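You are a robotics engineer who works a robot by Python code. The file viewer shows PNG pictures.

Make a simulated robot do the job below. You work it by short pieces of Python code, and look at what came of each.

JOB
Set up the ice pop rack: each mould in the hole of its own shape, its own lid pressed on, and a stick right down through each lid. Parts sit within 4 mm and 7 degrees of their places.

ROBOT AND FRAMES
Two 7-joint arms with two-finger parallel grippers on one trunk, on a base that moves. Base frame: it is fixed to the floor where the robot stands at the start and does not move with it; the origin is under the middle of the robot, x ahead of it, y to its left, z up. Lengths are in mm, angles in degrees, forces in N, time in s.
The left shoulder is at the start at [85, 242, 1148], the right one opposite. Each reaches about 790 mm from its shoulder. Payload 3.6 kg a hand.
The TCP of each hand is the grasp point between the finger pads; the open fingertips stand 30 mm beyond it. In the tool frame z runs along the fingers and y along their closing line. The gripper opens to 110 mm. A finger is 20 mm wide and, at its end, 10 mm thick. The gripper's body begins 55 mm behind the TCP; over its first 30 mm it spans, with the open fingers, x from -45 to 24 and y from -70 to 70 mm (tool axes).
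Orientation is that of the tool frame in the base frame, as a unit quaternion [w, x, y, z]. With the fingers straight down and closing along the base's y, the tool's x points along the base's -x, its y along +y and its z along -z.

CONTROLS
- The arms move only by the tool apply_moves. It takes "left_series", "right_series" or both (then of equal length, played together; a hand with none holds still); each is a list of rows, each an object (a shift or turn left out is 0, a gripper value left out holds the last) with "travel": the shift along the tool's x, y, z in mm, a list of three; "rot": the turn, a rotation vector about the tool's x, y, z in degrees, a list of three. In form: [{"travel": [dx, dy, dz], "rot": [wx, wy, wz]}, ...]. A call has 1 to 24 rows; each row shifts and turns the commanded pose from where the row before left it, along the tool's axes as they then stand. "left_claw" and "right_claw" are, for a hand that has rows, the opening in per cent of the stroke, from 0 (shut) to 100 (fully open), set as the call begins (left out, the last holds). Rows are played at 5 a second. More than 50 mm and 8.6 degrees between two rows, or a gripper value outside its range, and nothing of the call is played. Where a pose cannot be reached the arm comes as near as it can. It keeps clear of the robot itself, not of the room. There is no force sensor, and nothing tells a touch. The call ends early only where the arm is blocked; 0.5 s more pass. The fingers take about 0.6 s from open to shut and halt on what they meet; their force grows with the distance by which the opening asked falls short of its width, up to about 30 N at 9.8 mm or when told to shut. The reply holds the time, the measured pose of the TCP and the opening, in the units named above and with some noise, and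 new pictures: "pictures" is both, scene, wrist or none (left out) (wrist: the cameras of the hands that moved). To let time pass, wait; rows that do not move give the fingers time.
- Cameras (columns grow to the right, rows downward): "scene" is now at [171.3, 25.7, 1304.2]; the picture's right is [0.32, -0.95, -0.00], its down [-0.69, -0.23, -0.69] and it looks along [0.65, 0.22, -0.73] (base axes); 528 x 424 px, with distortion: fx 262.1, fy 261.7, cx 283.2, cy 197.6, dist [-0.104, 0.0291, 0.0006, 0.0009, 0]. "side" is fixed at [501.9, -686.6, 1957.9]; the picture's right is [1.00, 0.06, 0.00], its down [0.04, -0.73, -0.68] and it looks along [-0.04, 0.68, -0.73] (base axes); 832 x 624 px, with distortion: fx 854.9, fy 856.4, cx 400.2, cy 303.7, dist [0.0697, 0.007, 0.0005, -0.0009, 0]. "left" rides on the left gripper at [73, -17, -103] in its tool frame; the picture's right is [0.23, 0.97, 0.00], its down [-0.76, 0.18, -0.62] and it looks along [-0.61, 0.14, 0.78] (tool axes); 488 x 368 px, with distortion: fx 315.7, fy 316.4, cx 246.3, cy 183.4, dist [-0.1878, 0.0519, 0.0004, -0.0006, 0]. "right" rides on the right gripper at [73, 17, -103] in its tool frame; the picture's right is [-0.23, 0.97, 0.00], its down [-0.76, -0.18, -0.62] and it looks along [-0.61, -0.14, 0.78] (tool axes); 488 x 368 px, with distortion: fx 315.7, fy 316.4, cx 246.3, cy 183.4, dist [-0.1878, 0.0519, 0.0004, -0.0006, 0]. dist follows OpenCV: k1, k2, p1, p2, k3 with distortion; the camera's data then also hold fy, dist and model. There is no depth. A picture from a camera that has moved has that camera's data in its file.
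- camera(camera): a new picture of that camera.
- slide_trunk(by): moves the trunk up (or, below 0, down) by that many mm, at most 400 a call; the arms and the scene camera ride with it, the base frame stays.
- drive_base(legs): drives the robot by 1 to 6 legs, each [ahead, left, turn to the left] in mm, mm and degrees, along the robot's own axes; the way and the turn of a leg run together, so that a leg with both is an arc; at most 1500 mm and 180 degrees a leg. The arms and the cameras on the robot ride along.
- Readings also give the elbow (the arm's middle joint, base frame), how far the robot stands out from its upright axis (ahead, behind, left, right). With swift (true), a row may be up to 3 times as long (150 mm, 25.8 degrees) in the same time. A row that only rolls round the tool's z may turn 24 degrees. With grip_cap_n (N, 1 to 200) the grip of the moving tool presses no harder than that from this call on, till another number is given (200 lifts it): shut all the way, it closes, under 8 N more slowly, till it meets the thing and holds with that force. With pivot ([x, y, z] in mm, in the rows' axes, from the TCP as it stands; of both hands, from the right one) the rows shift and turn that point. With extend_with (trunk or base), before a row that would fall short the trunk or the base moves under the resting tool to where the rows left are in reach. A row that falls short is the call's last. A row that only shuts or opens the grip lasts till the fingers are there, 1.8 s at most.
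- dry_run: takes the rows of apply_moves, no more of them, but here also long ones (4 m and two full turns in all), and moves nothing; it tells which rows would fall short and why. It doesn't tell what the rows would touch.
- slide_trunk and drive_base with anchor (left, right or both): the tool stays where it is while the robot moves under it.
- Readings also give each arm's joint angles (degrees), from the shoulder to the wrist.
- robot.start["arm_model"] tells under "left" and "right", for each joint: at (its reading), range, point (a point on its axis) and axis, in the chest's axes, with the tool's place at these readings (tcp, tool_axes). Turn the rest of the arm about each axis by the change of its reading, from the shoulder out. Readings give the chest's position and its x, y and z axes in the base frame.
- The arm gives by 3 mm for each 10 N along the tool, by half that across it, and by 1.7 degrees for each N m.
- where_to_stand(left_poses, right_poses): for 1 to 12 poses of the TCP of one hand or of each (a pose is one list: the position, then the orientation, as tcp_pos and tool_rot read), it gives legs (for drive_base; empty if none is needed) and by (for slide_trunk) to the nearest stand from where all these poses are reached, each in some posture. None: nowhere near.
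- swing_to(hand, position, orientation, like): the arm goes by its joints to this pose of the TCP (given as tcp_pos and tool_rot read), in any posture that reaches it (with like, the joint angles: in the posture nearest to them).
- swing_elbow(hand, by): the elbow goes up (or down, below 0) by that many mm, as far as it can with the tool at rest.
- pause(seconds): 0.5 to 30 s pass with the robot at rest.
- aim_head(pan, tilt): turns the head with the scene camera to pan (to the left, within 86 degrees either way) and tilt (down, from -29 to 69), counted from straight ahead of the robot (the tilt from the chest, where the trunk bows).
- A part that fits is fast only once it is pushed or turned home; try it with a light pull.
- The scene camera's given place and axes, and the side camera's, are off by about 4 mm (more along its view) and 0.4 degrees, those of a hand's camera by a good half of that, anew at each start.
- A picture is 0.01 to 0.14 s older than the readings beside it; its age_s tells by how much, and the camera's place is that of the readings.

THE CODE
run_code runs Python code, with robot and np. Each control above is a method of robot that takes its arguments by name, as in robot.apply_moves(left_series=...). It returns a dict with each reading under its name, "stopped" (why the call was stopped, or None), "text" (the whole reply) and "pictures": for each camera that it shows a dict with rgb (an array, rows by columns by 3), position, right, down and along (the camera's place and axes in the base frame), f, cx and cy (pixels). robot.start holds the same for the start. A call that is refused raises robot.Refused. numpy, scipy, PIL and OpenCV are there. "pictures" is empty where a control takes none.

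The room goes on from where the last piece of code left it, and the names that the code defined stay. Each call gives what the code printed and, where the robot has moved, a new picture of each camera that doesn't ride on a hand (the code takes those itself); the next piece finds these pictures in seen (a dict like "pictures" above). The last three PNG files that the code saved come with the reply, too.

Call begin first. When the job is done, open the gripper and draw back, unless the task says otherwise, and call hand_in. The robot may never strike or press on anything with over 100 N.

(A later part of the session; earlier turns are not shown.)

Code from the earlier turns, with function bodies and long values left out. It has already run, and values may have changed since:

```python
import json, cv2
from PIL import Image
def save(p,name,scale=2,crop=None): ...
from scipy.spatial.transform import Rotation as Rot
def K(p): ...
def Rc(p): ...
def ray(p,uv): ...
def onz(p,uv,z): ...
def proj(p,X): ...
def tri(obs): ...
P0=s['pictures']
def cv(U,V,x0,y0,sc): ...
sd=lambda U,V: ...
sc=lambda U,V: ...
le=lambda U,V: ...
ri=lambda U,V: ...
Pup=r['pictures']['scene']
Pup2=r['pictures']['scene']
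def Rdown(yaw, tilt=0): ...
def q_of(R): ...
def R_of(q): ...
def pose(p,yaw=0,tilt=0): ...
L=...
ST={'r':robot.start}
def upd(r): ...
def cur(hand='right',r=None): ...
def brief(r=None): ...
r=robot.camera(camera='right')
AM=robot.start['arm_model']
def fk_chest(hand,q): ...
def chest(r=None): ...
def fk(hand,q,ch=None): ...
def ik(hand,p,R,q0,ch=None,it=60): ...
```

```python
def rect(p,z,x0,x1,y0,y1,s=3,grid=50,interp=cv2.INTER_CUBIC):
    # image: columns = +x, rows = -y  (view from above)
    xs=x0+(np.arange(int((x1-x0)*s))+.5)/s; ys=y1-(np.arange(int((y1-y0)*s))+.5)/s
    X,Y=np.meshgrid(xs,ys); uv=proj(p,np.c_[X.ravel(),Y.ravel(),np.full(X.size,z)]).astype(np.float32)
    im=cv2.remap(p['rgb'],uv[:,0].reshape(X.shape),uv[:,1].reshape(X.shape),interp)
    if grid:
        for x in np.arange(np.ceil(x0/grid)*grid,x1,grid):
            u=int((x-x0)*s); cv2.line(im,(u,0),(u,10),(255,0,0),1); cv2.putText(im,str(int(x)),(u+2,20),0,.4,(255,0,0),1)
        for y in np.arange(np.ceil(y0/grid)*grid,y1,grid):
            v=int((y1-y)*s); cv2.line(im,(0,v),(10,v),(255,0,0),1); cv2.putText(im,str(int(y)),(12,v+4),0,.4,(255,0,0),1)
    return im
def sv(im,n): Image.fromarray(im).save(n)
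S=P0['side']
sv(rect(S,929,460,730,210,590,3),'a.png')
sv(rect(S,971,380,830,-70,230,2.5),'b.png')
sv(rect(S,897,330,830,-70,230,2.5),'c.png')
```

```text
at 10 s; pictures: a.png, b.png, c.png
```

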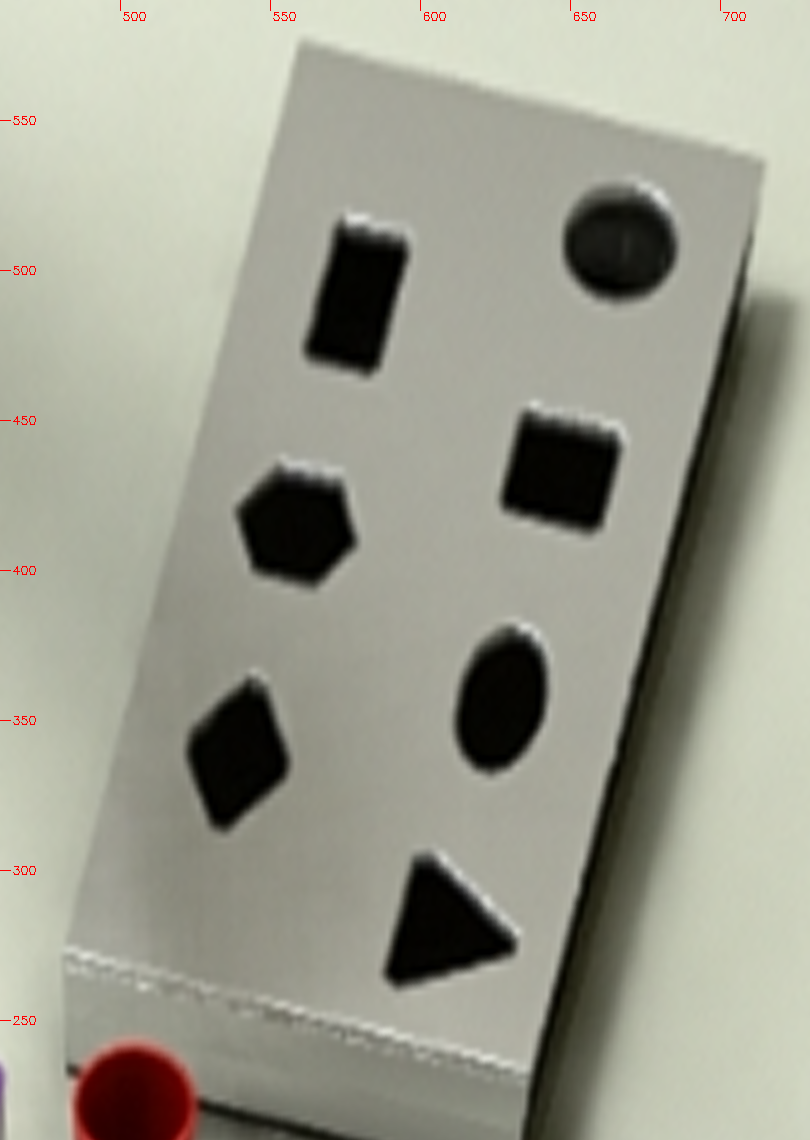

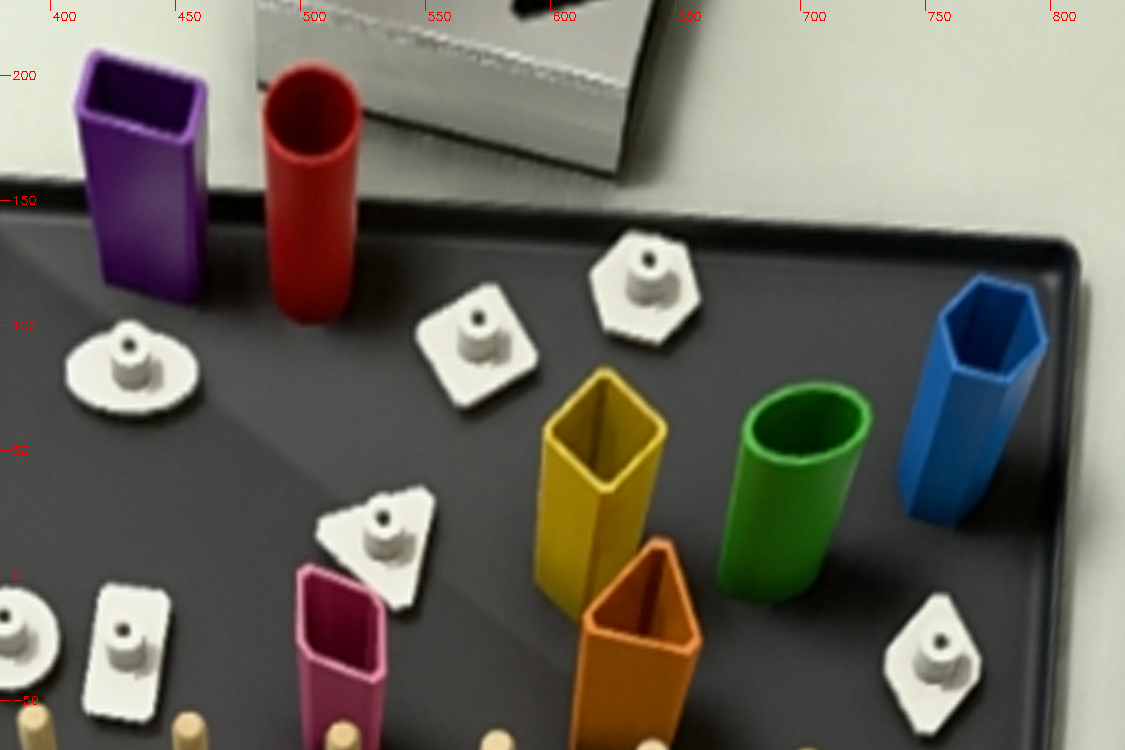

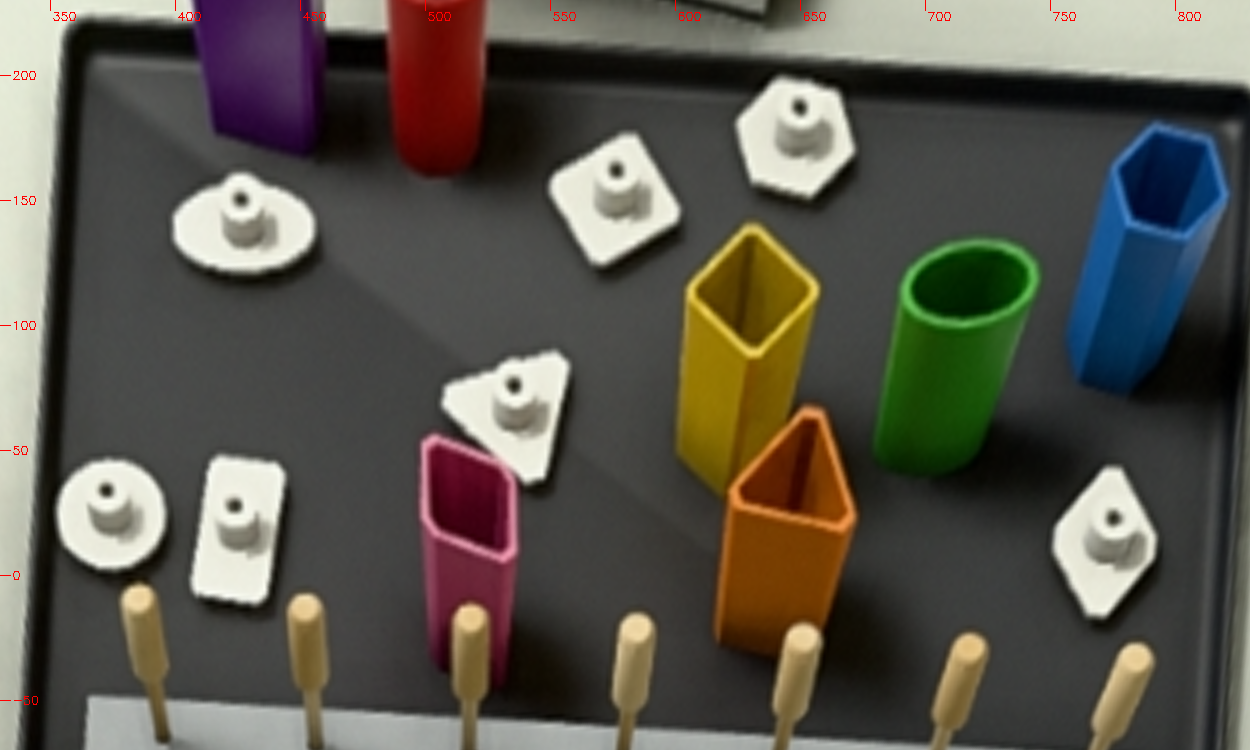

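```python
def ch_for(bx,by,hd,tr):
    cx=65.9-0.30*tr; cz=1151.2+tr; pit=np.radians(10.44-0.0486*tr)
    Rz=Rot.from_euler('z',hd,degrees=True).as_matrix()
    return np.array([bx,by,0])+Rz@np.array([cx,0,cz]), Rz@Rot.from_euler('y',pit).as_matrix()
T=np.array([[754,-102,1000],[394,-79,1000],[770,10,928],[775,94,970],[371,22,928],[422,136,928],[432,187,1080],[666,506,970],[579,490,1130],[666,506,1130],[754,-102,1090]],float)
res=[]
for hd in(30,45,60,75,90):
  for tr in(0,50,100,150,200):
    best=None
    for by in range(0,450,25):
        c,C=ch_for(55,by,hd,tr); sh=c+C@np.array([19.4,-241.8,0])
        d=np.linalg.norm(T+[0,0,190]-sh,axis=1)
        m=min(600-d.max(),d.min()-205)
        if best is None or m>best[0]: best=(m,by,sh,d)
    print(hd,tr,round(best[0]),best[1],best[2],np.round(best[3]))
```

```text
30 0 -16 375 [ 249.5  208.1 1147.7] [594. 324. 558. 538. 224. 189. 221. 512. 467. 540. 607.]
30 50 1 350 [ 236.6  175.7 1198.5] [587. 299. 564. 546. 219. 206. 208. 543. 480. 555. 593.]
30 100 9 325 [ 223.7  143.2 1249.3] [587. 286. 577. 561. 232. 238. 214. 579. 501. 576. 585.]
30 150 -3 325 [ 210.8  135.7 1300.1] [603. 303. 601. 583. 268. 279. 229. 603. 511. 587. 593.]
30 200 -31 325 [ 197.8  128.2 1351. ] [623. 328. 629. 609. 309. 323. 255. 631. 526. 602. 606.]
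45 0 -16 375 [ 286.1  264.1 1147.7] [596. 362. 547. 518. 258. 189. 205. 451. 408. 482. 609.]
45 50 -17 400 [ 275.6  278.6 1198.5] [611. 377. 568. 534. 285. 220. 195. 453. 389. 468. 617.]
45 100 -18 400 [ 265.   268.1 1249.3] [616. 375. 582. 546. 298. 244. 187. 475. 391. 472. 614.]
45 150 -7 225 [ 254.5   82.5 1300.1] [544. 240. 552. 539. 225. 253. 208. 607. 521. 591. 533.]
45 200 4 300 [ 243.9  146.9 1351. ] [590. 315. 591. 567. 293. 293. 209. 586. 481. 555. 572.]
60 0 -17 350 [ 306.9  302.7 1147.7] [605. 394. 549. 513. 289. 205. 210. 413. 373. 447. 617.]
60 50 -22 375 [ 299.5  314.8 1198.5] [617. 405. 566. 526. 312. 231. 198. 415. 352. 431. 622.]
60 100 -23 375 [ 292.   301.9 1249.3] [617. 399. 575. 533. 319. 248. 182. 435. 350. 432. 614.]
60 150 -11 150 [ 284.5   64.  1300.1] [510. 211. 521. 511. 206. 239. 194. 600. 518. 584. 498.]
60 200 -10 200 [ 277.1  101.  1351. ] [543. 268. 553. 533. 263. 277. 195. 593. 493. 562. 523.]
75 0 -9 275 [ 310.6  294.5 1147.7] [596. 385. 541. 506. 281. 196. 203. 414. 374. 448. 609.]
75 50 -19 300 [ 306.7  305.1 1198.5] [605. 394. 555. 515. 301. 220. 186. 413. 351. 429. 610.]
75 100 -21 325 [ 302.8  315.7 1249.3] [618. 409. 574. 529. 329. 252. 184. 420. 334. 416. 616.]
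75 150 -13 75 [ 299.    51.3 1300.1] [493. 195. 507. 498. 198. 236. 192. 601. 521. 585. 481.]
75 200 -9 100 [ 295.1   61.9 1351. ] [513. 236. 531. 517. 248. 275. 202. 609. 515. 579. 492.]
90 0 -13 200 [ 296.8  285.  1147.7] [600. 379. 548. 515. 275. 197. 207. 430. 389. 464. 613.]
90 50 -18 225 [ 296.8  295.1 1198.5] [606. 387. 558. 520. 294. 218. 187. 427. 364. 442. 611.]
90 100 -24 250 [ 296.8  305.2 1249.3] [615. 401. 573. 530. 321. 248. 181. 430. 345. 426. 613.]
90 150 -16 0 [ 296.8   40.3 1300.1] [491. 189. 508. 501. 198. 241. 202. 611. 531. 595. 479.]
90 200 -12 50 [ 296.8   75.3 1351. ] [516. 243. 531. 515. 250. 271. 193. 599. 503. 568. 495.]
at 10 s; pictures: none, as the robot has not moved
```

```python
r=upd(robot.drive_base(legs=[[-5,420,0],[0,0,30]])); brief()
r=upd(robot.slide_trunk(by=-100)); brief()
r=upd(robot.aim_head(pan=-45,tilt=45))
```

```text
time 14.9
right_tcp_pos [333.3, 499.8, 1334.9]
right_tool_rot [0.0, -0.259, 0.966, 0.0]
right_grip_width 110.1
right_joint angles [137.8, 28.6, -87.0, 103.0, -93.8, 128.5, -145.7]
right_elbow [404.8, 230.6, 1442.7]
left_tcp_pos [210.7, 865.9, 1242.8]
left_elbow [-63.0, 942.3, 1379.7]
chest position [25.5, 433.3, 1250.0]
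chest axes [[0.8628, 0.4961, -0.0967], [-0.4984, 0.8669, 0.0004], [0.084, 0.0479, 0.9953]]
robot x, y, heading [-5.9, 415.0, 29.8]
stands out [465.0, 301.0, 555.0, 425.0]
trunk travel left (down, up) [-364.0, 399.0]
time 16.7
right_tcp_pos [331.7, 500.3, 1236.4]
right_tool_rot [0.002, -0.258, 0.966, 0.0]
right_grip_width 110.1
right_joint angles [142.0, 29.5, -82.5, 108.1, -92.2, 128.9, -140.1]
right_elbow [434.5, 245.4, 1340.4]
left_tcp_pos [211.3, 865.3, 1143.9]
left_elbow [-58.3, 956.8, 1280.7]
chest position [51.1, 448.2, 1152.7]
chest axes [[0.8533, 0.4896, -0.1793], [-0.4977, 0.8674, 0.0], [0.1555, 0.0892, 0.9838]]
robot x, y, heading [-5.9, 415.0, 29.7]
stands out [464.0, 301.0, 565.0, 432.0]
trunk travel left (down, up) [-264.0, 499.0]
at 18 s; pictures: scene, side
```

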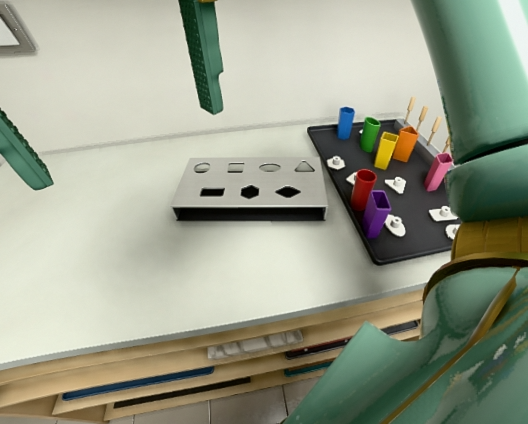

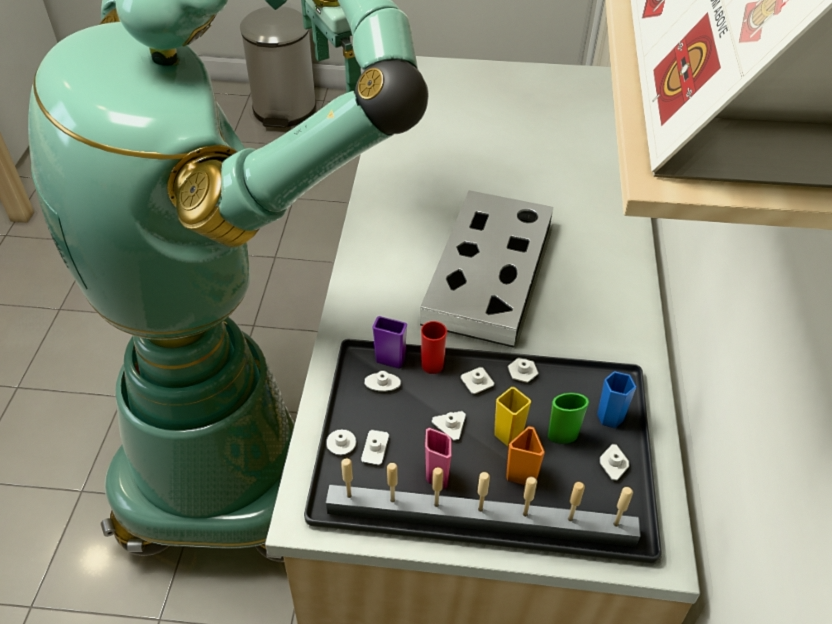

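```python
CMD={}
def sync(hand='right'): CMD[hand]=cur(hand)
sync('right'); sync('left')
def rows_to(p0,R0,p1,R1,v=35,w=7):
    rv=Rot.from_matrix(R0.T@R1).as_rotvec()
    n=max(1,int(np.ceil(max(np.linalg.norm(p1-p0)/v,np.degrees(np.linalg.norm(rv))/w))))
    rows=[];R=R0.copy();dR=Rot.from_rotvec(rv/n).as_matrix()
    for i in range(n):
        rows.append({'travel':[float(x) for x in R.T@(p1-p0)/n],'rot':[float(x) for x in np.degrees(rv/n)]}); R=R@dR
    return rows
def yaw_of(R): return float(np.degrees(np.arctan2(-R[0,1],R[1,1])))
def perr(hand='right'):
    p,R=cur(hand); pc,Rc_=CMD[hand]
    return p-pc, np.degrees(Rot.from_matrix(R@Rc_.T).as_rotvec())
def play(rows,hand='right',claw=None,pics=None,**kw):
    for i in range(0,len(rows),24):
        a={hand+'_series':rows[i:i+24]}
        if claw is not None: a[hand+'_claw']=float(claw)
        if pics and i+24>=len(rows): a['pictures']=pics
        r=upd(robot.apply_moves(**a,**kw))
        if r.get('stopped'):
            sync(hand); raise RuntimeError('stopped: '+r['text'])
    return r
def move(p,R=None,hand='right',v=35,w=7,claw=None,pics=None,check=True,**kw):
    p0,R0=CMD[hand]; p=np.array(p,float)
    if R is None: R=R0
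    if np.isscalar(R): R=Rdown(R)
    rows=rows_to(p0,R0,p,R,v,w)
    r=play(rows,hand,claw,pics,**kw); CMD[hand]=(p,R)
    e,a=perr(hand)
    if check and (np.linalg.norm(e)>6 or np.linalg.norm(a)>2):
        print(r['text']); raise RuntimeError('off %s %s'%(e,a))
    return r
def dry(way,hand='right'):
    p0,R0=CMD[hand]; rows=[]
    for p,R in way:
        p=np.array(p,float); R=Rdown(R) if np.isscalar(R) else R
        rows+=rows_to(p0,R0,p,R,4000,170); p0,R0=p,R
    return robot.dry_run(**{hand+'_series':rows})['text']
def stat(hand='right'):
    r=ST['r'];p,R=cur(hand);e,a=perr(hand)
    print('t',r['time'],'p',p,'yaw %.1f'%yaw_of(R),'err',e,a,'w',r[hand+'_grip_width'],'q',r[hand+'_joint angles'],'elb',r[hand+'_elbow'])
print(dry([([500,420,1100],0)]))
r=move([500,420,1100],0,pics='wrist'); stat()
p=r['pictures']['right']; save(p,'a.png',2); print({k:v for k,v in p.items() if k!='rgb'})
for i in range(5):
    upd(robot.pause(seconds=0.5)); stat(); print(ST['r']['right_tool_rot'])
```

```text
every row is in reach
t 20.4 p [ 499.2  419.  1101. ] yaw -0.2 err [-0.8 -1.   1. ] [ 0.   0.2 -0.2] w 110.1 q [129.1, 54.4, -98.6, 112.7, -109.6, 120.1, -132.5] elb [465.8, 134.0, 1246.0]
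{'position': array([ 426.2,  435.8, 1205.3]), 'right': array([ 0.2,  1. , -0. ]), 'down': array([ 0.8, -0.2,  0.6]), 'along': array([ 0.6, -0.1, -0.8]), 'f': 315.7, 'cx': 246.3, 'cy': 183.4, 'fy': 316.4, 'dist': array([-0.2,  0.1,  0. , -0. ,  0. ]), 'model': 'radial', 'age_s': 0.032}
t 20.9 p [ 499.6  418.7 1100.8] yaw -0.1 err [-0.4 -1.3  0.8] [ 0.   0.2 -0.1] w 110.1 q [129.1, 54.4, -98.6, 112.7, -109.7, 120.1, -132.5] elb [465.8, 134.0, 1246.0]
[-0.002, 0.001, 1.0, 0.0]
t 21.4 p [ 499.6  418.8 1100.8] yaw -0.1 err [-0.4 -1.2  0.8] [ 0.   0.2 -0.1] w 110.1 q [129.1, 54.4, -98.6, 112.7, -109.6, 120.1, -132.5] elb [465.8, 134.0, 1246.0]
[-0.002, 0.001, 1.0, 0.0]
t 21.9 p [ 499.6  418.8 1100.8] yaw -0.1 err [-0.4 -1.2  0.8] [ 0.   0.2 -0.1] w 110.1 q [129.1, 54.4, -98.6, 112.7, -109.6, 120.1, -132.5] elb [465.8, 134.0, 1246.0]
[-0.002, 0.001, 1.0, 0.0]
t 22.4 p [ 499.5  418.8 1100.8] yaw -0.1 err [-0.5 -1.2  0.8] [ 0.   0.2 -0.1] w 110.1 q [129.1, 54.4, -98.6, 112.7, -109.6, 120.1, -132.5] elb [465.8, 134.0, 1246.0]
[-0.002, 0.001, 1.0, 0.0]
t 23.0 p [ 499.6  418.8 1100.8] yaw -0.1 err [-0.4 -1.2  0.8] [ 0.   0.2 -0.1] w 110.1 q [129.1, 54.4, -98.6, 112.7, -109.6, 120.1, -132.5] elb [465.8, 134.0, 1246.0]
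[-0.002, 0.001, 1.0, 0.0]
at 23 s; pictures: scene, side, a.png
```

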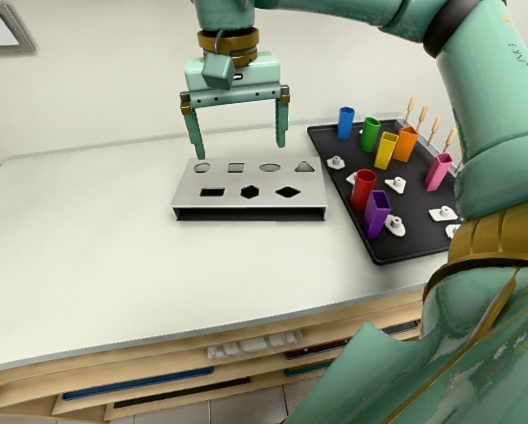

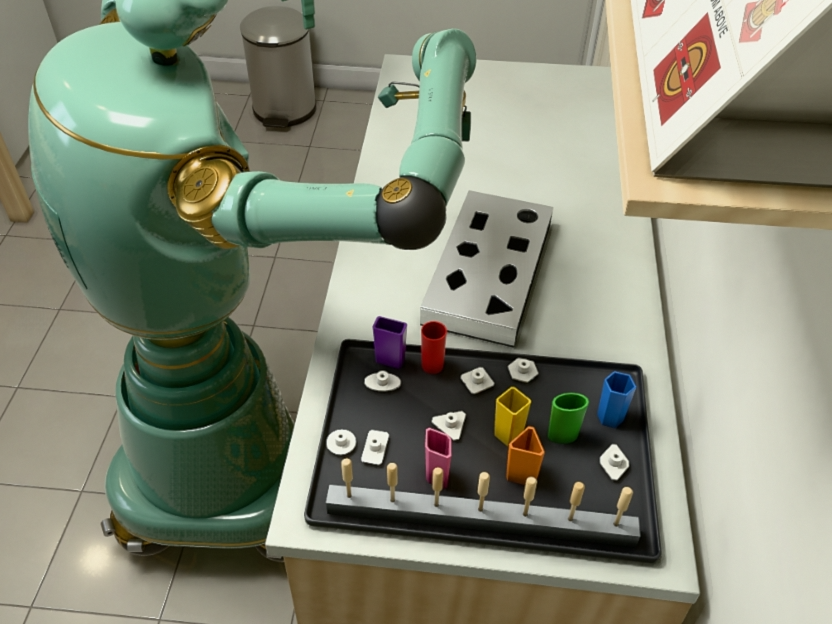

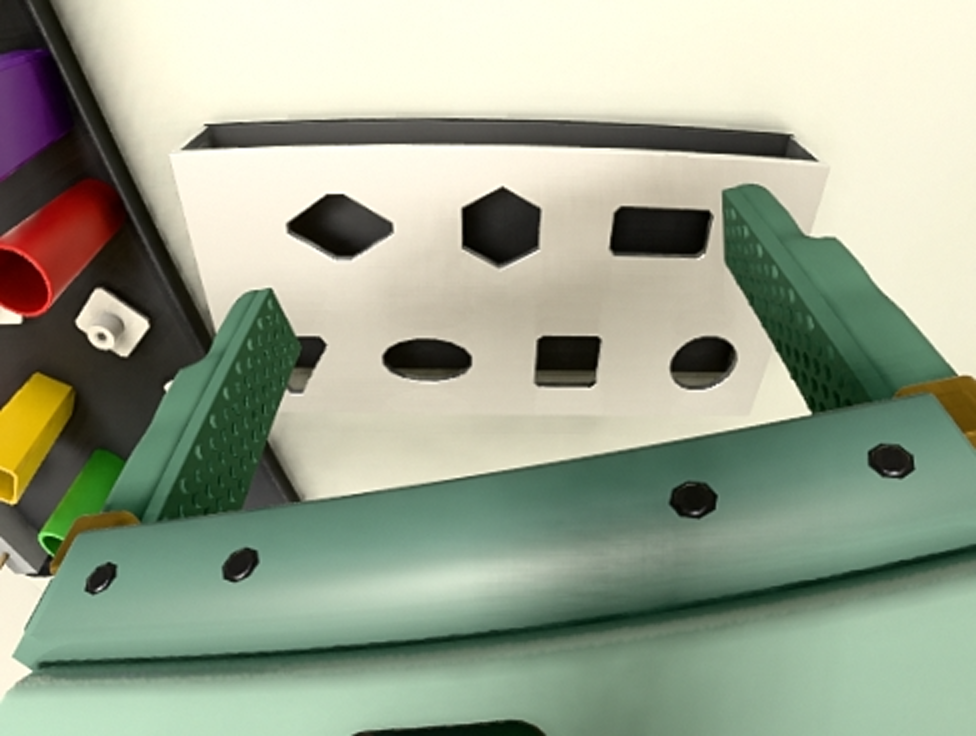

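```python
import pickle
IM=[]
def snap(tag='',wait=0.5,cam='right'):
    if wait: upd(robot.pause(seconds=wait))
    p=dict(robot.camera(camera=cam)['pictures'][cam]); p['tag']=tag; p['cam']=cam
    if cam in('left','right'):
        p['tcp'],p['Rt']=cur(cam); p['w']=ST['r'][cam+'_grip_width']; p['q']=ST['r'][cam+'_joint angles']
    p['id']=len(IM); IM.append(p); return p
def mosaic(ps,n=3,sc=1):
    ims=[(p['rgb'] if isinstance(p,dict) else p) for p in ps]
    H=max(i.shape[0] for i in ims);W=max(i.shape[1] for i in ims)
    ims=[np.pad(i,((0,H-i.shape[0]),(0,W-i.shape[1]),(0,0))) for i in ims]
    while len(ims)%n: ims.append(np.zeros_like(ims[0]))
    m=np.vstack([np.hstack(ims[i:i+n]) for i in range(0,len(ims),n)])
    return cv2.resize(m,None,fx=sc,fy=sc,interpolation=cv2.INTER_CUBIC) if sc!=1 else m
RC=np.array([597,400,929.])
def viewpose(c,yaw,h,off,tilt=0):
    R=Rdown(yaw,tilt); return np.array(c)-R[:,2]*h+R[:,0]*off,R
views=[viewpose(RC,-15,170,45),viewpose(RC,-60,170,45),viewpose(RC,-105,190,45),viewpose(RC,-150,170,35),viewpose(RC,-195,150,20),viewpose(RC,-240,150,25)]
print(dry(views))
for p_,R_ in views:
    move(p_,R_); stat(); snap('cal')
sv(mosaic(IM),'a.png')
```

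```text
every row is in reach
t 24.1 p [ 551.6  410.6 1099.6] yaw -14.9 err [-1.9 -1.   0.6] [-0.1  0.4  0.1] w 110.1 q [128.2, 53.5, -101.1, 101.9, -112.9, 121.1, -128.5] elb [465.4, 141.0, 1240.4]
t 26.8 p [ 573.6  438.7 1099.6] yaw -60.2 err [-0.9 -0.3  0.6] [ 0.1  0.4 -0.2] w 110.1 q [123.4, 48.1, -97.0, 94.0, -116.3, 123.1, -86.5] elb [479.2, 170.9, 1236.6]
t 29.2 p [ 607.1  443.1 1119.6] yaw -105.1 err [-1.5 -0.4  0.6] [-0.1  0.2 -0.1] w 110.1 q [123.2, 44.1, -95.4, 82.6, -121.1, 128.8, -51.8] elb [483.1, 190.3, 1240.4]
t 31.5 p [ 626.1  415.7 1100.1] yaw -150.3 err [-1.2 -1.8  1.1] [-0.1  0.1 -0.3] w 110.1 q [118.0, 48.1, -91.1, 82.7, -126.8, 130.2, -11.3] elb [483.9, 172.2, 1220.9]
t 33.8 p [ 615.6  393.7 1080.9] yaw 164.7 err [-0.7 -1.1  1.9] [-0.1  0.2 -0.3] w 110.1 q [111.6, 53.4, -83.6, 89.8, -132.3, 133.3, 33.6] elb [481.9, 148.9, 1194.6]
t 36.0 p [ 608.7  377.4 1078.7] yaw 119.6 err [-0.8 -0.9 -0.3] [ 0.   0.  -0.4] w 110.1 q [106.8, 56.2, -76.6, 93.2, -138.3, 139.0, 75.2] elb [480.6, 135.8, 1176.1]
at 37 s; pictures: scene, side, a.png
```

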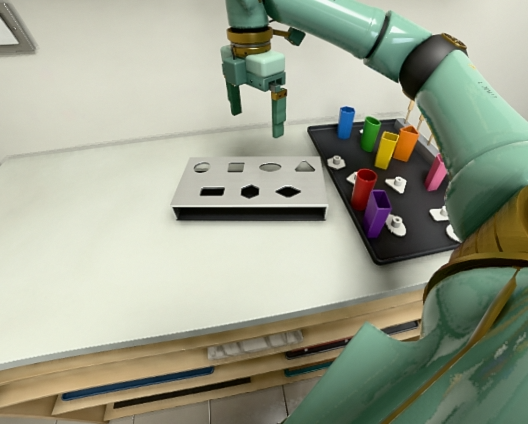

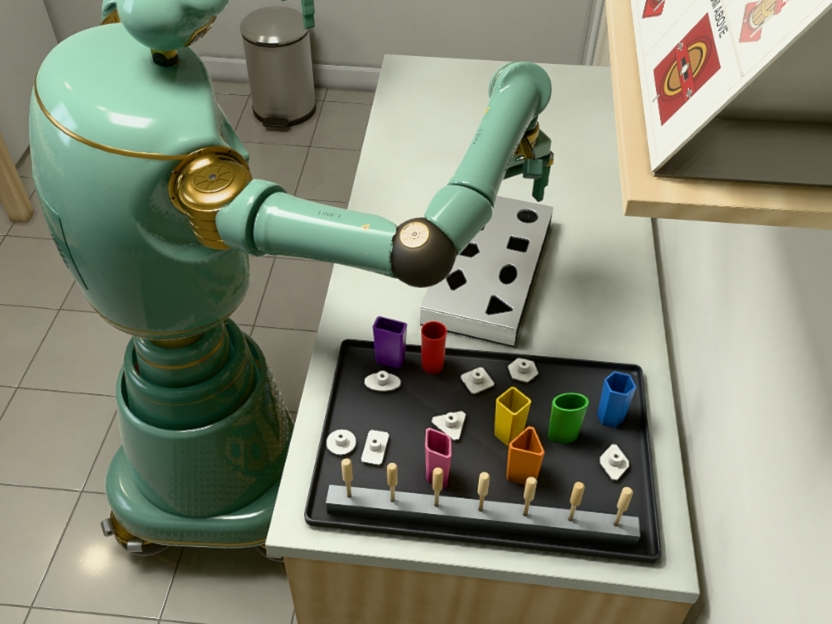

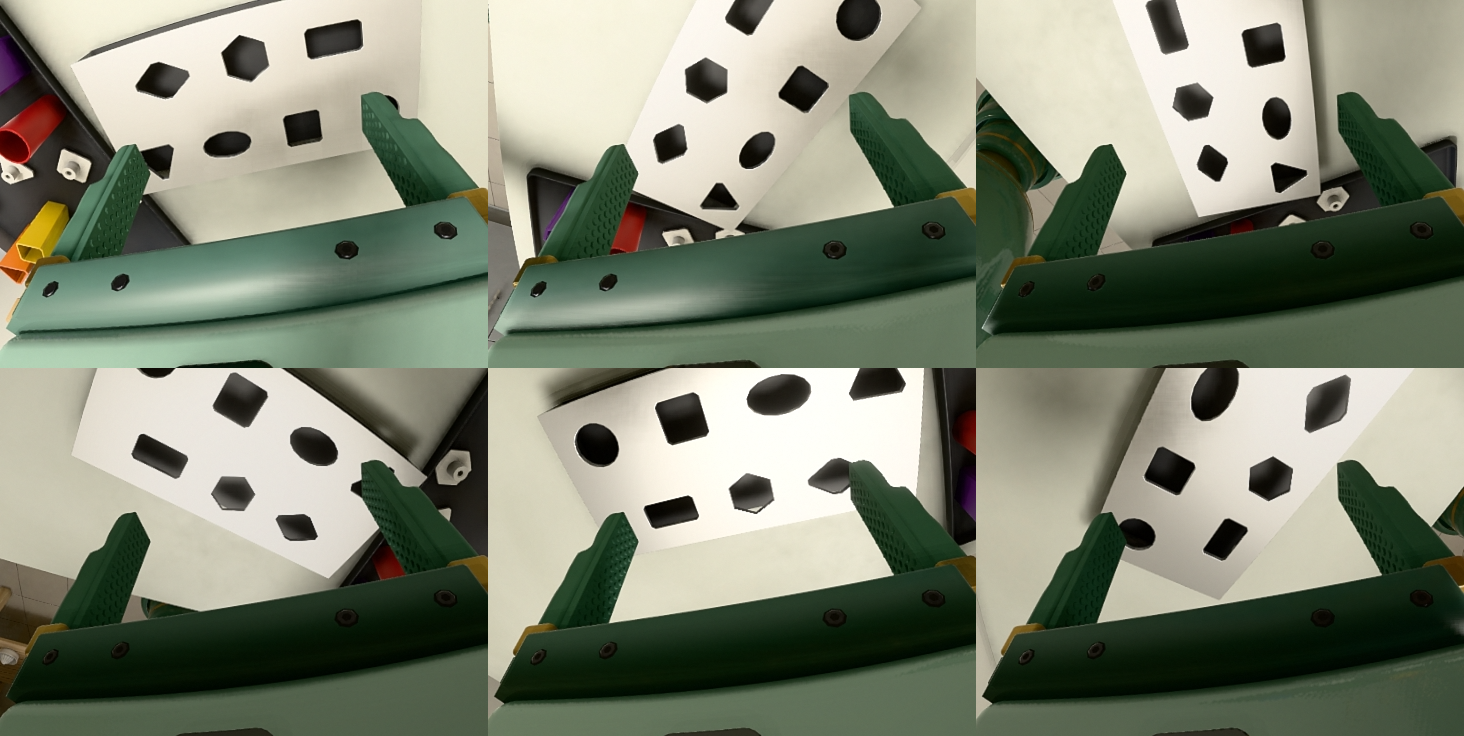

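```python
views=[viewpose(RC,-195,170,30,25),viewpose(RC,-150,200,40,20),viewpose(RC,-110,170,30,25),viewpose(RC+[0,-30,0],-105,170,40,-18),viewpose(RC+[-20,-20,0],-50,170,40,20),viewpose(RC,-15,170,40,-20),
 viewpose(RC+[-10,-60,0],-15,100,30,0),viewpose(RC+[15,60,0],-15,100,30,0),viewpose(RC+[-10,-40,0],20,200,50,0)]
print(dry(views))
n0=len(IM)
for p_,R_ in views:
    move(p_,R_); stat(); snap('cal')
sv(mosaic(IM[n0:]),'a.png')
```

```text
every row is in reach
t 38.6 p [ 551.8  411.6 1096.5] yaw 164.9 err [-2.1  0.   0.7] [ 0.2  0.  -0.1] w 110.1 q [122.3, 53.2, -91.3, 118.0, -145.0, 134.3, 56.1] elb [476.9, 144.0, 1221.9]
t 41.1 p [ 568.9  383.3 1132.7] yaw -150.0 err [-1.4 -1.3  2.1] [ 0.2  0.1 -0. ] w 110.1 q [123.8, 65.2, -86.5, 113.9, -125.1, 117.0, 9.8] elb [448.7, 84.5, 1211.4]
t 43.2 p [ 580.9  356.8 1097.3] yaw -109.9 err [-0.8 -1.2  1.5] [-0.1 -0.1  0.1] w 110.1 q [115.4, 76.4, -84.0, 112.0, -108.3, 99.5, -33.2] elb [420.0, 38.7, 1178.2]
t 45.5 p [ 619.7  456.4 1079.8] yaw -104.9 err [-0.7 -1.1  1.5] [0.2 0.2 0.1] w 110.1 q [124.6, 29.9, -112.4, 68.1, -121.5, 135.9, -62.7] elb [484.3, 265.0, 1254.4]
t 48.4 p [ 589.8  362.5 1102.9] yaw -50.3 err [-0.4 -1.8  0.5] [ 0.3 -0.  -0.3] w 110.1 q [124.0, 63.6, -97.5, 90.1, -100.6, 119.3, -110.0] elb [454.8, 93.2, 1210.9]
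t 50.9 p [ 503.4  423.3 1077.7] yaw -15.1 err [-1.1 -1.5  2.6] [ 0.1  0.2 -0.1] w 110.1 q [131.7, 50.4, -104.3, 124.0, -126.2, 118.7, -105.1] elb [463.2, 153.2, 1256.0]
t 52.5 p [ 555.5  347.3 1029.6] yaw -15.1 err [-2.5 -0.5  0.6] [ 0.   0.3 -0.1] w 110.1 q [125.6, 66.7, -107.0, 111.2, -115.3, 112.6, -128.7] elb [445.9, 79.0, 1201.8]
t 54.3 p [ 582.1  466.3 1029.8] yaw -15.2 err [-0.9 -1.5  0.8] [ 0.   0.2 -0.2] w 110.1 q [118.8, 44.6, -103.1, 93.2, -111.6, 108.6, -122.9] elb [489.9, 194.2, 1218.4]
t 56.3 p [ 540.1  342.2 1128.7] yaw 20.0 err [ 0.1 -0.7 -0.3] [-0.   0.1  0. ] w 110.1 q [143.0, 63.4, -110.4, 107.9, -112.1, 127.2, -171.8] elb [436.1, 83.6, 1247.5]
at 57 s; pictures: scene, side, a.png
```

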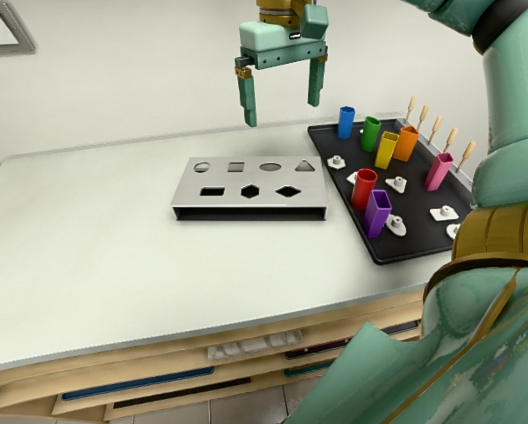

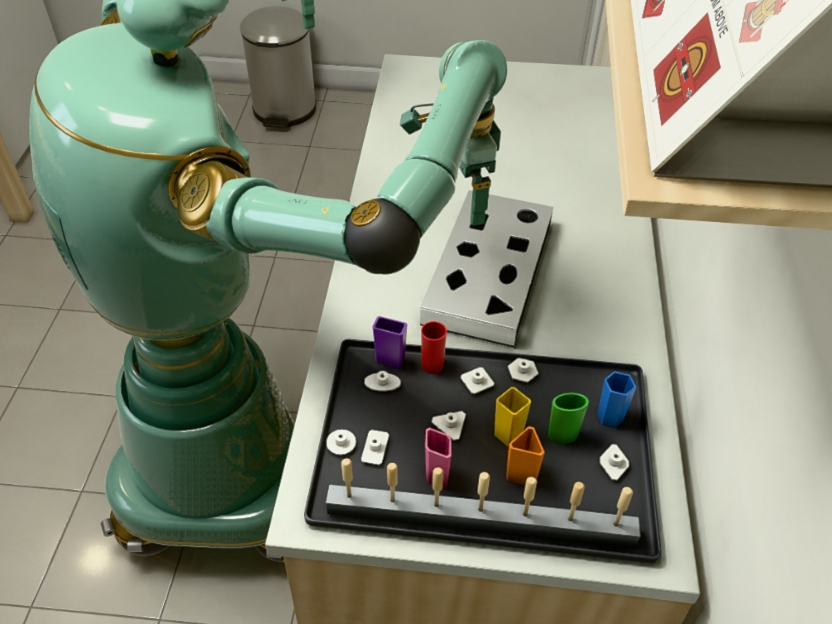

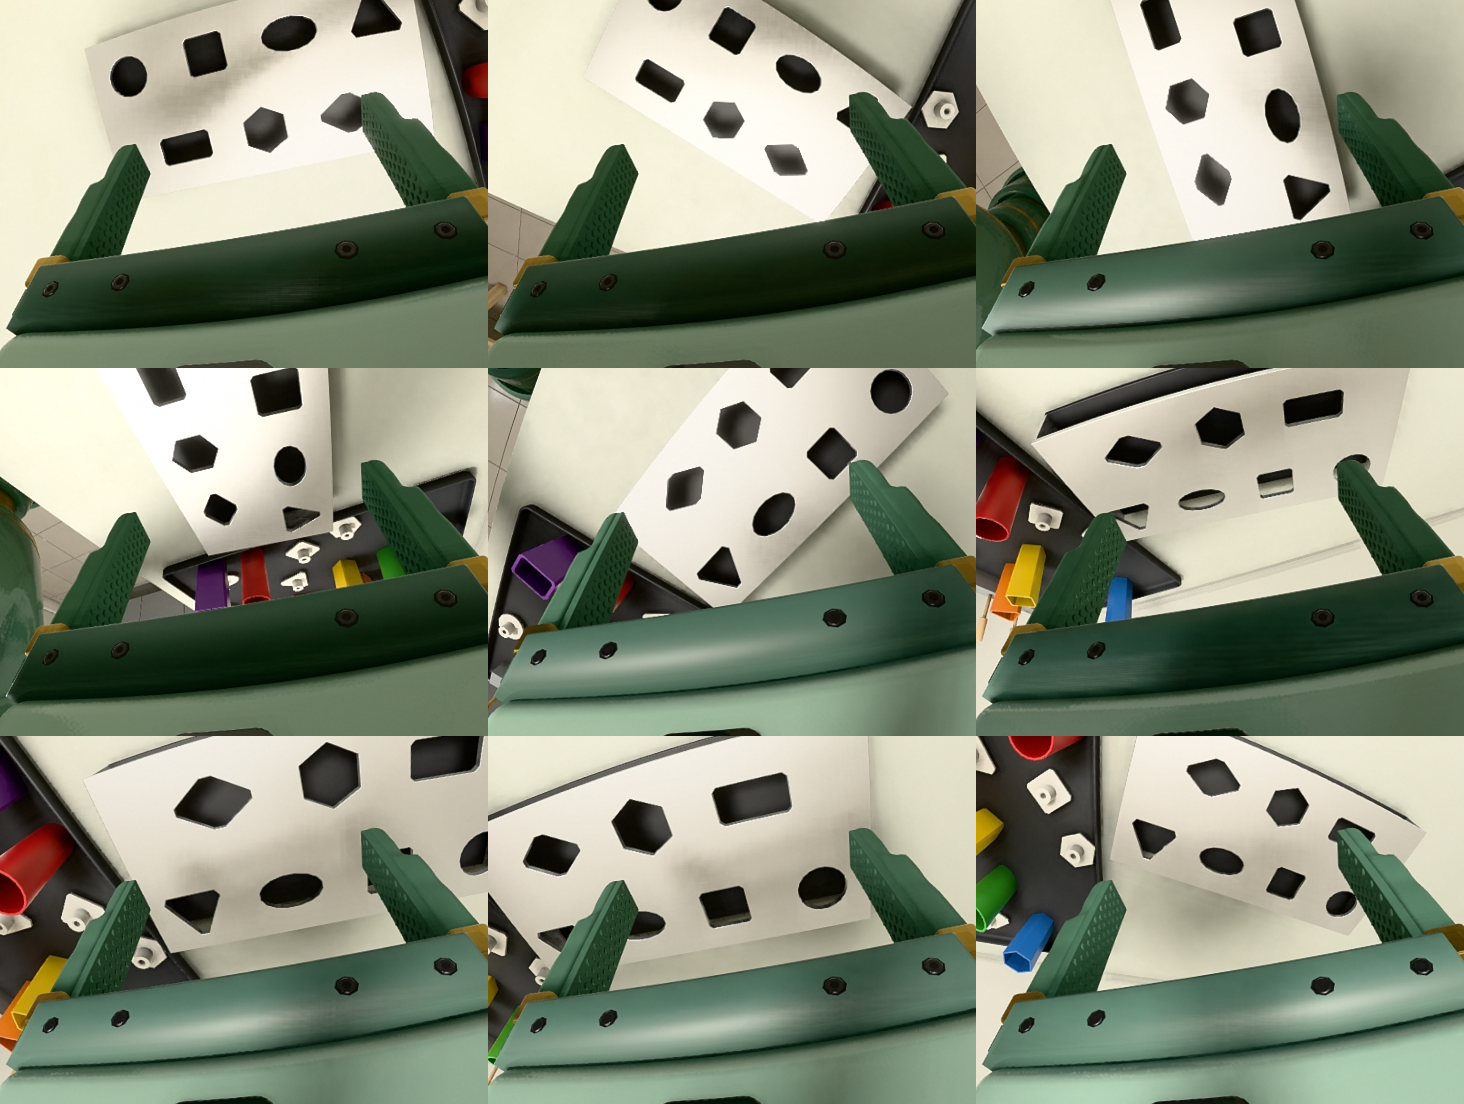

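```python
np.set_printoptions(precision=2,suppress=True,linewidth=160)
Ms=[];ts=[]
for p in IM:
    Ms.append(p['Rt'].T@Rc(p)); ts.append(p['Rt'].T@(p['position']-p['tcp']))
ts=np.array(ts); print(ts.mean(0),ts.std(0))
Mn=Rot.from_matrix(np.array(Ms)).mean(); print(np.round(Mn.as_matrix(),4).tolist(), np.degrees((Rot.from_matrix(np.array(Ms))*Mn.inv()).as_rotvec()).std(0))
MN=Mn.as_matrix(); TN=ts.mean(0)
sv(np.hstack([rect(IM[12],929,490,670,230,450,4),rect(IM[13],929,520,700,330,550,4)]),'a.png')
sv(np.hstack([rect(IM[6],929,490,700,230,550,3),rect(IM[10],929,490,700,230,550,3)]),'b.png')
```

```text
[  73.39   17.76 -102.79] [1.12 1.19 0.8 ]
[[-0.227, -0.7617, -0.6068], [0.9739, -0.1779, -0.141], [-0.0005, -0.623, 0.7822]] [0.09 0.07 0.06]
at 57 s; pictures: a.png, b.png
```

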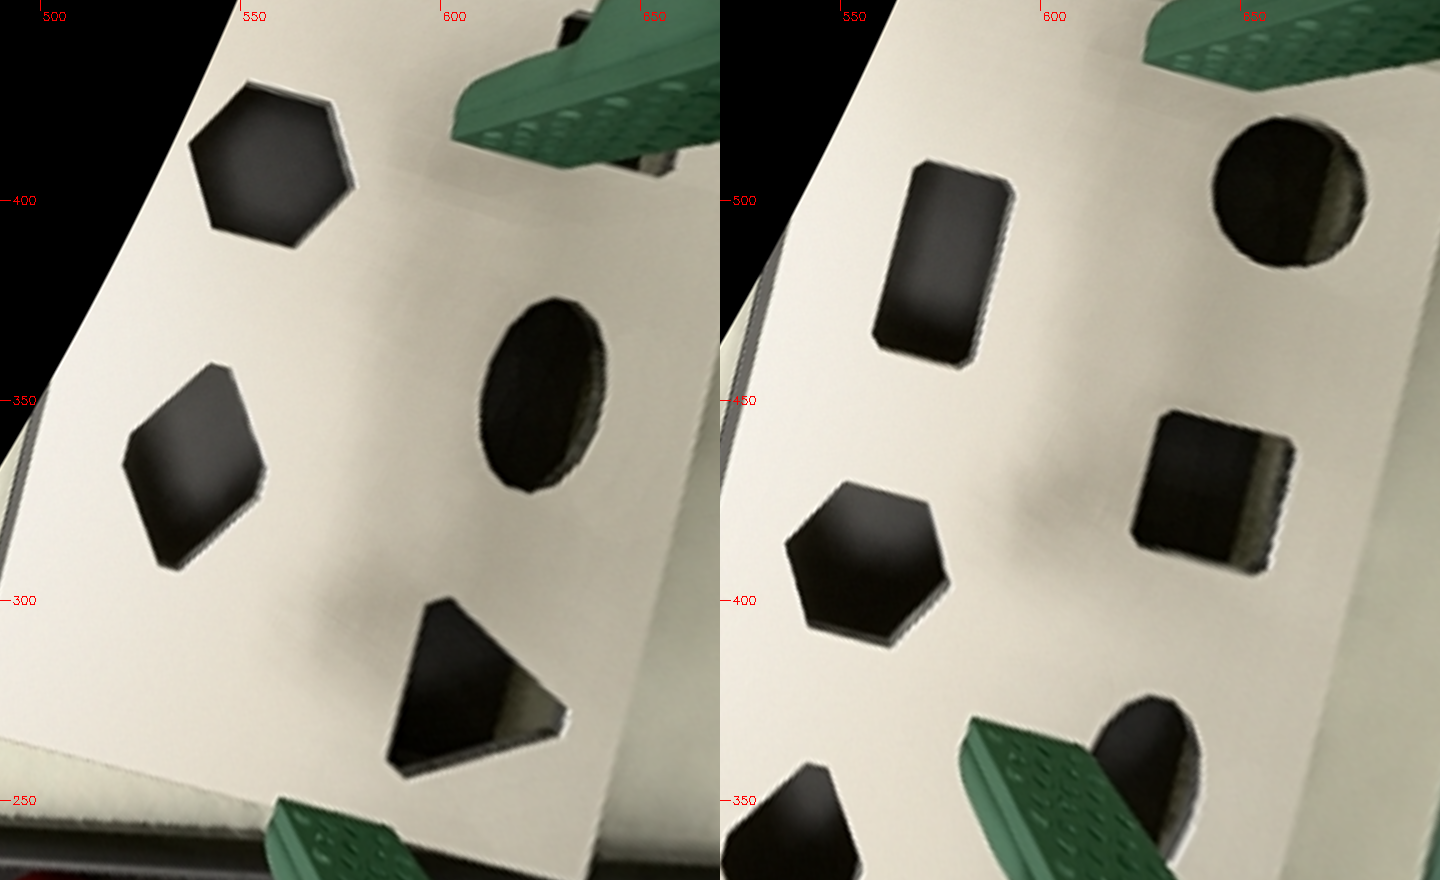

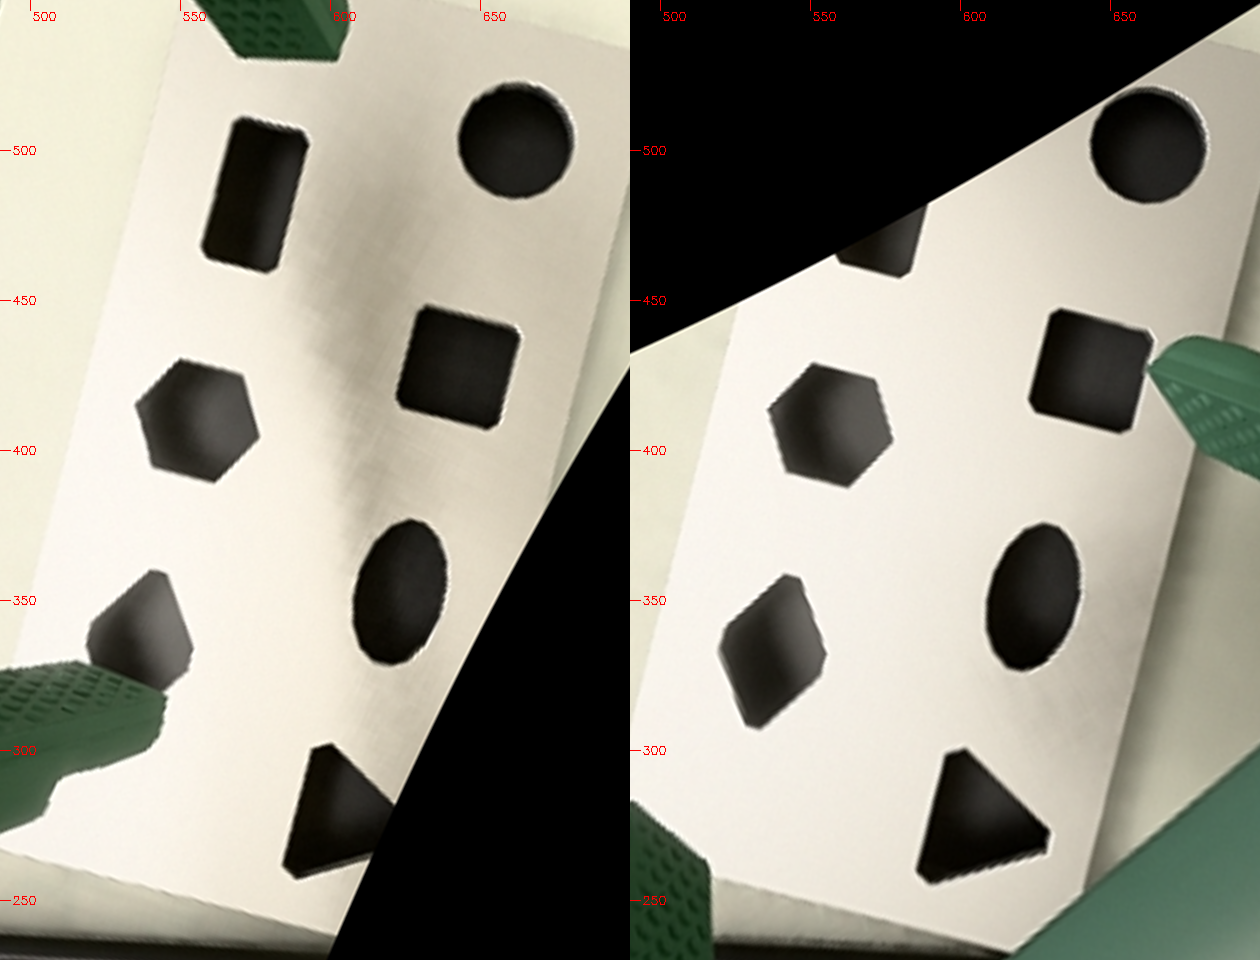

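```python
from scipy.optimize import least_squares
from scipy.ndimage import map_coordinates, gaussian_filter
allviews=[viewpose(RC,-15,170,45),viewpose(RC,-60,170,45),viewpose(RC,-105,190,45),viewpose(RC,-150,170,35),viewpose(RC,-195,150,20),viewpose(RC,-240,150,25)]+views
for p,v_ in zip(IM,allviews): p['cmd']=v_
def withpose(p,pos,R):
    q={k:p[k] for k in('f','fy','cx','cy','dist','rgb')}
    q.update(position=np.array(pos,float),right=R[:,0],down=R[:,1],along=R[:,2]); 
    for k in('w','id','tag'):
        if k in p: q[k]=p[k]
    return q
def toolcam(p): return withpose(p,HE[0],HE[1])
HE=[TN,MN]
def gmask(p,dil=3):
    c=toolcam(p); m=np.zeros(p['rgb'].shape[:2],np.uint8); w=p['w']/2
    def box(xs,ys,zs):
        P=np.array([[x,y,z] for x in xs for y in ys for z in zs],float)
        uv=proj(c,P); cv2.fillConvexPoly(m,cv2.convexHull(np.round(uv).astype(np.int32)),1)
    for sg in(1,-1):
        box([-10.5,10.5],[sg*w,sg*(w+11)],[0,30]); box([-10.5,10.5],[sg*w,sg*(w+17)],[-50,5])
    cv2.fillConvexPoly(m,np.array([[0,272],[40,264],[260,232],[488,190],[488,368],[0,368]],np.int32),1)
    if dil: m=cv2.dilate(m,np.ones((2*dil+1,2*dil+1),np.uint8))
    m[:2]=1;m[:,:2]=1;m[:,-2:]=1
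    return m>0
def rot2(a): a=np.radians(a); return np.array([[np.cos(a),-np.sin(a)],[np.sin(a),np.cos(a)]])
def polyhp(angs,ds,step=1.5,marg=0.8):
    # convex polygon from half planes -> sample points, normals
    n=np.c_[np.cos(np.radians(angs)),np.sin(np.radians(angs))]; N=len(n)
    V=np.array([np.linalg.solve(n[[i-1,i]],[ds[i-1],ds[i]]) for i in range(N)])
    return V,n
def shape(kind,a):
    """returns vertices V (edge i from V[i] to V[i+1]) and normals"""
    if kind in('circ','oval'):
        A,B=(a[0],a[0]) if kind=='circ' else a[:2]
        t=np.radians(np.arange(0,360,7.5)); return polyhp(np.degrees(t),np.sqrt((A*np.cos(t))**2+(B*np.sin(t))**2))
    if kind in('sq','rect'):
        A,B,c=(a[0],a[0],a[1]) if kind=='sq' else a[:3]
        d=(A+B-c)/2**.5; return polyhp(np.arange(0,360,45),[A,d,B,d]*2)
    if kind=='hex': return polyhp(np.arange(30,390,60),[a[0]]*6)
    if kind=='tri': return polyhp(np.arange(0,360,60),[a[1],a[0]]*3)
    if kind=='dia':
        d,an,A,B=a; return polyhp([0,an,90,180-an,180,180+an,270,360-an],[A,d,B,d]*2)
def samples(kind,a,ref=None,step=1.5):
    V,n=shape(kind,a); W=np.roll(V,-1,0)
    if ref is None:
        ref=[]
        for i in range(len(V)):
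            L=np.linalg.norm(W[i]-V[i])
            if kind in('circ','oval') or L<5: ref.append((i,.5))
            else:
                k=max(1,int((L-3)/step)); ref+=[(i,t) for t in (1.5+(L-3)*(np.arange(k)+.5)/k)/L]
        ref=np.array(ref)
    i=ref[:,0].astype(int);t=ref[:,1:]
    return V[i]*(1-t)+W[i]*t,n[i],ref
def edgefind(F,uv,nv,rng,mask=None,sign=0):
    """F: HxW or HxWxC. returns offset (px) along nv, strength"""
    s=np.arange(-rng-1.5,rng+1.51,.25); U=uv[:,None,:]+nv[:,None,:]*s[None,:,None]
    F3=F if F.ndim==3 else F[...,None]; tv=np.c_[-nv[:,1],nv[:,0]][:,None,:]
    pr=0
    for o in(-.8,0,.8):
        Uo=U+o*tv
        pr=pr+np.stack([map_coordinates(F3[...,c],[Uo[...,1],Uo[...,0]],order=1,mode='nearest') for c in range(F3.shape[2])],-1)/3
    from scipy.ndimage import gaussian_filter1d
    g=gaussian_filter1d(pr,2.2,axis=1,order=1)*4
    g=g[...,0]*sign if sign else np.linalg.norm(g,axis=2)
    gi=g[:,6:-6]; k=gi.argmax(1)+6; ar=np.arange(len(k))
    a,b,c=g[ar,k-1],g[ar,k],g[ar,k+1]; off=s[k]+.25*np.clip(.5*(a-c)/(a-2*b+c-1e-9),-1,1)
    ok=(b>=a)&(b>=c)
    H,W=F.shape[:2]; ok&=((U[...,0]>1)&(U[...,0]<W-2)&(U[...,1]>1)&(U[...,1]<H-2)).all(1)
    if mask is not None: ok&=~mask[np.clip(np.round(U[...,1]).astype(int),0,H-1),np.clip(np.round(U[...,0]).astype(int),0,W-1)].any(1)
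    return off,np.where(ok,b,0)
def imnormal(c,X,N3,T3):
    uv=proj(c,X); t=proj(c,X+T3*.2)-uv; t/=np.linalg.norm(t,axis=1,keepdims=True)
    n=np.c_[-t[:,1],t[:,0]]; sg=np.sign(((proj(c,X+N3*.2)-uv)*n).sum(1)); return uv,n*sg[:,None]
RY=-14.9
HOLE={'circ':[662,502,RY,[19.3]],'sq':[643,427,RY,[17.5,2.5]],'oval':[624,350,RY+90,[24.5,15.2]],'tri':[605,275,RY,[14.5,27]],
      'rect':[575,484.5,RY+90,[24.5,13,2.5]],'hex':[557,409,RY,[18.5]],'dia':[537,333,RY+90,[15.5,58,26,17.5]]}
def outline(kind,h,z,ref=None):
    P,n,ref=samples(kind,h[3],ref); R=rot2(h[2])
    return np.c_[P@R.T+h[:2],np.full(len(P),z)],np.c_[n@R.T,np.zeros(len(P))],ref
def draw(c,polys,sc=3,crop=None):
    im=c['rgb']; crop=crop or (0,0,im.shape[1],im.shape[0]); im=cv2.resize(im[crop[1]:crop[3],crop[0]:crop[2]],None,fx=sc,fy=sc,interpolation=cv2.INTER_CUBIC)
    for X in polys:
        for u in (proj(c,np.atleast_2d(X))-crop[:2]+.5)*sc-.5:
            if np.abs(u).max()<5000: cv2.circle(im,(int(round(u[0]*4)),int(round(u[1]*4))),4,(255,0,0),-1,cv2.LINE_AA,2)
    return im
im=draw(IM[12],[outline(k,h,929)[0] for k,h in HOLE.items()],2); m=cv2.resize(gmask(IM[12]).astype(np.uint8),None,fx=2,fy=2)>0; im[m]=im[m]//2+60
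sv(im,'a.png')
```

```text
at 57 s; pictures: a.png
```

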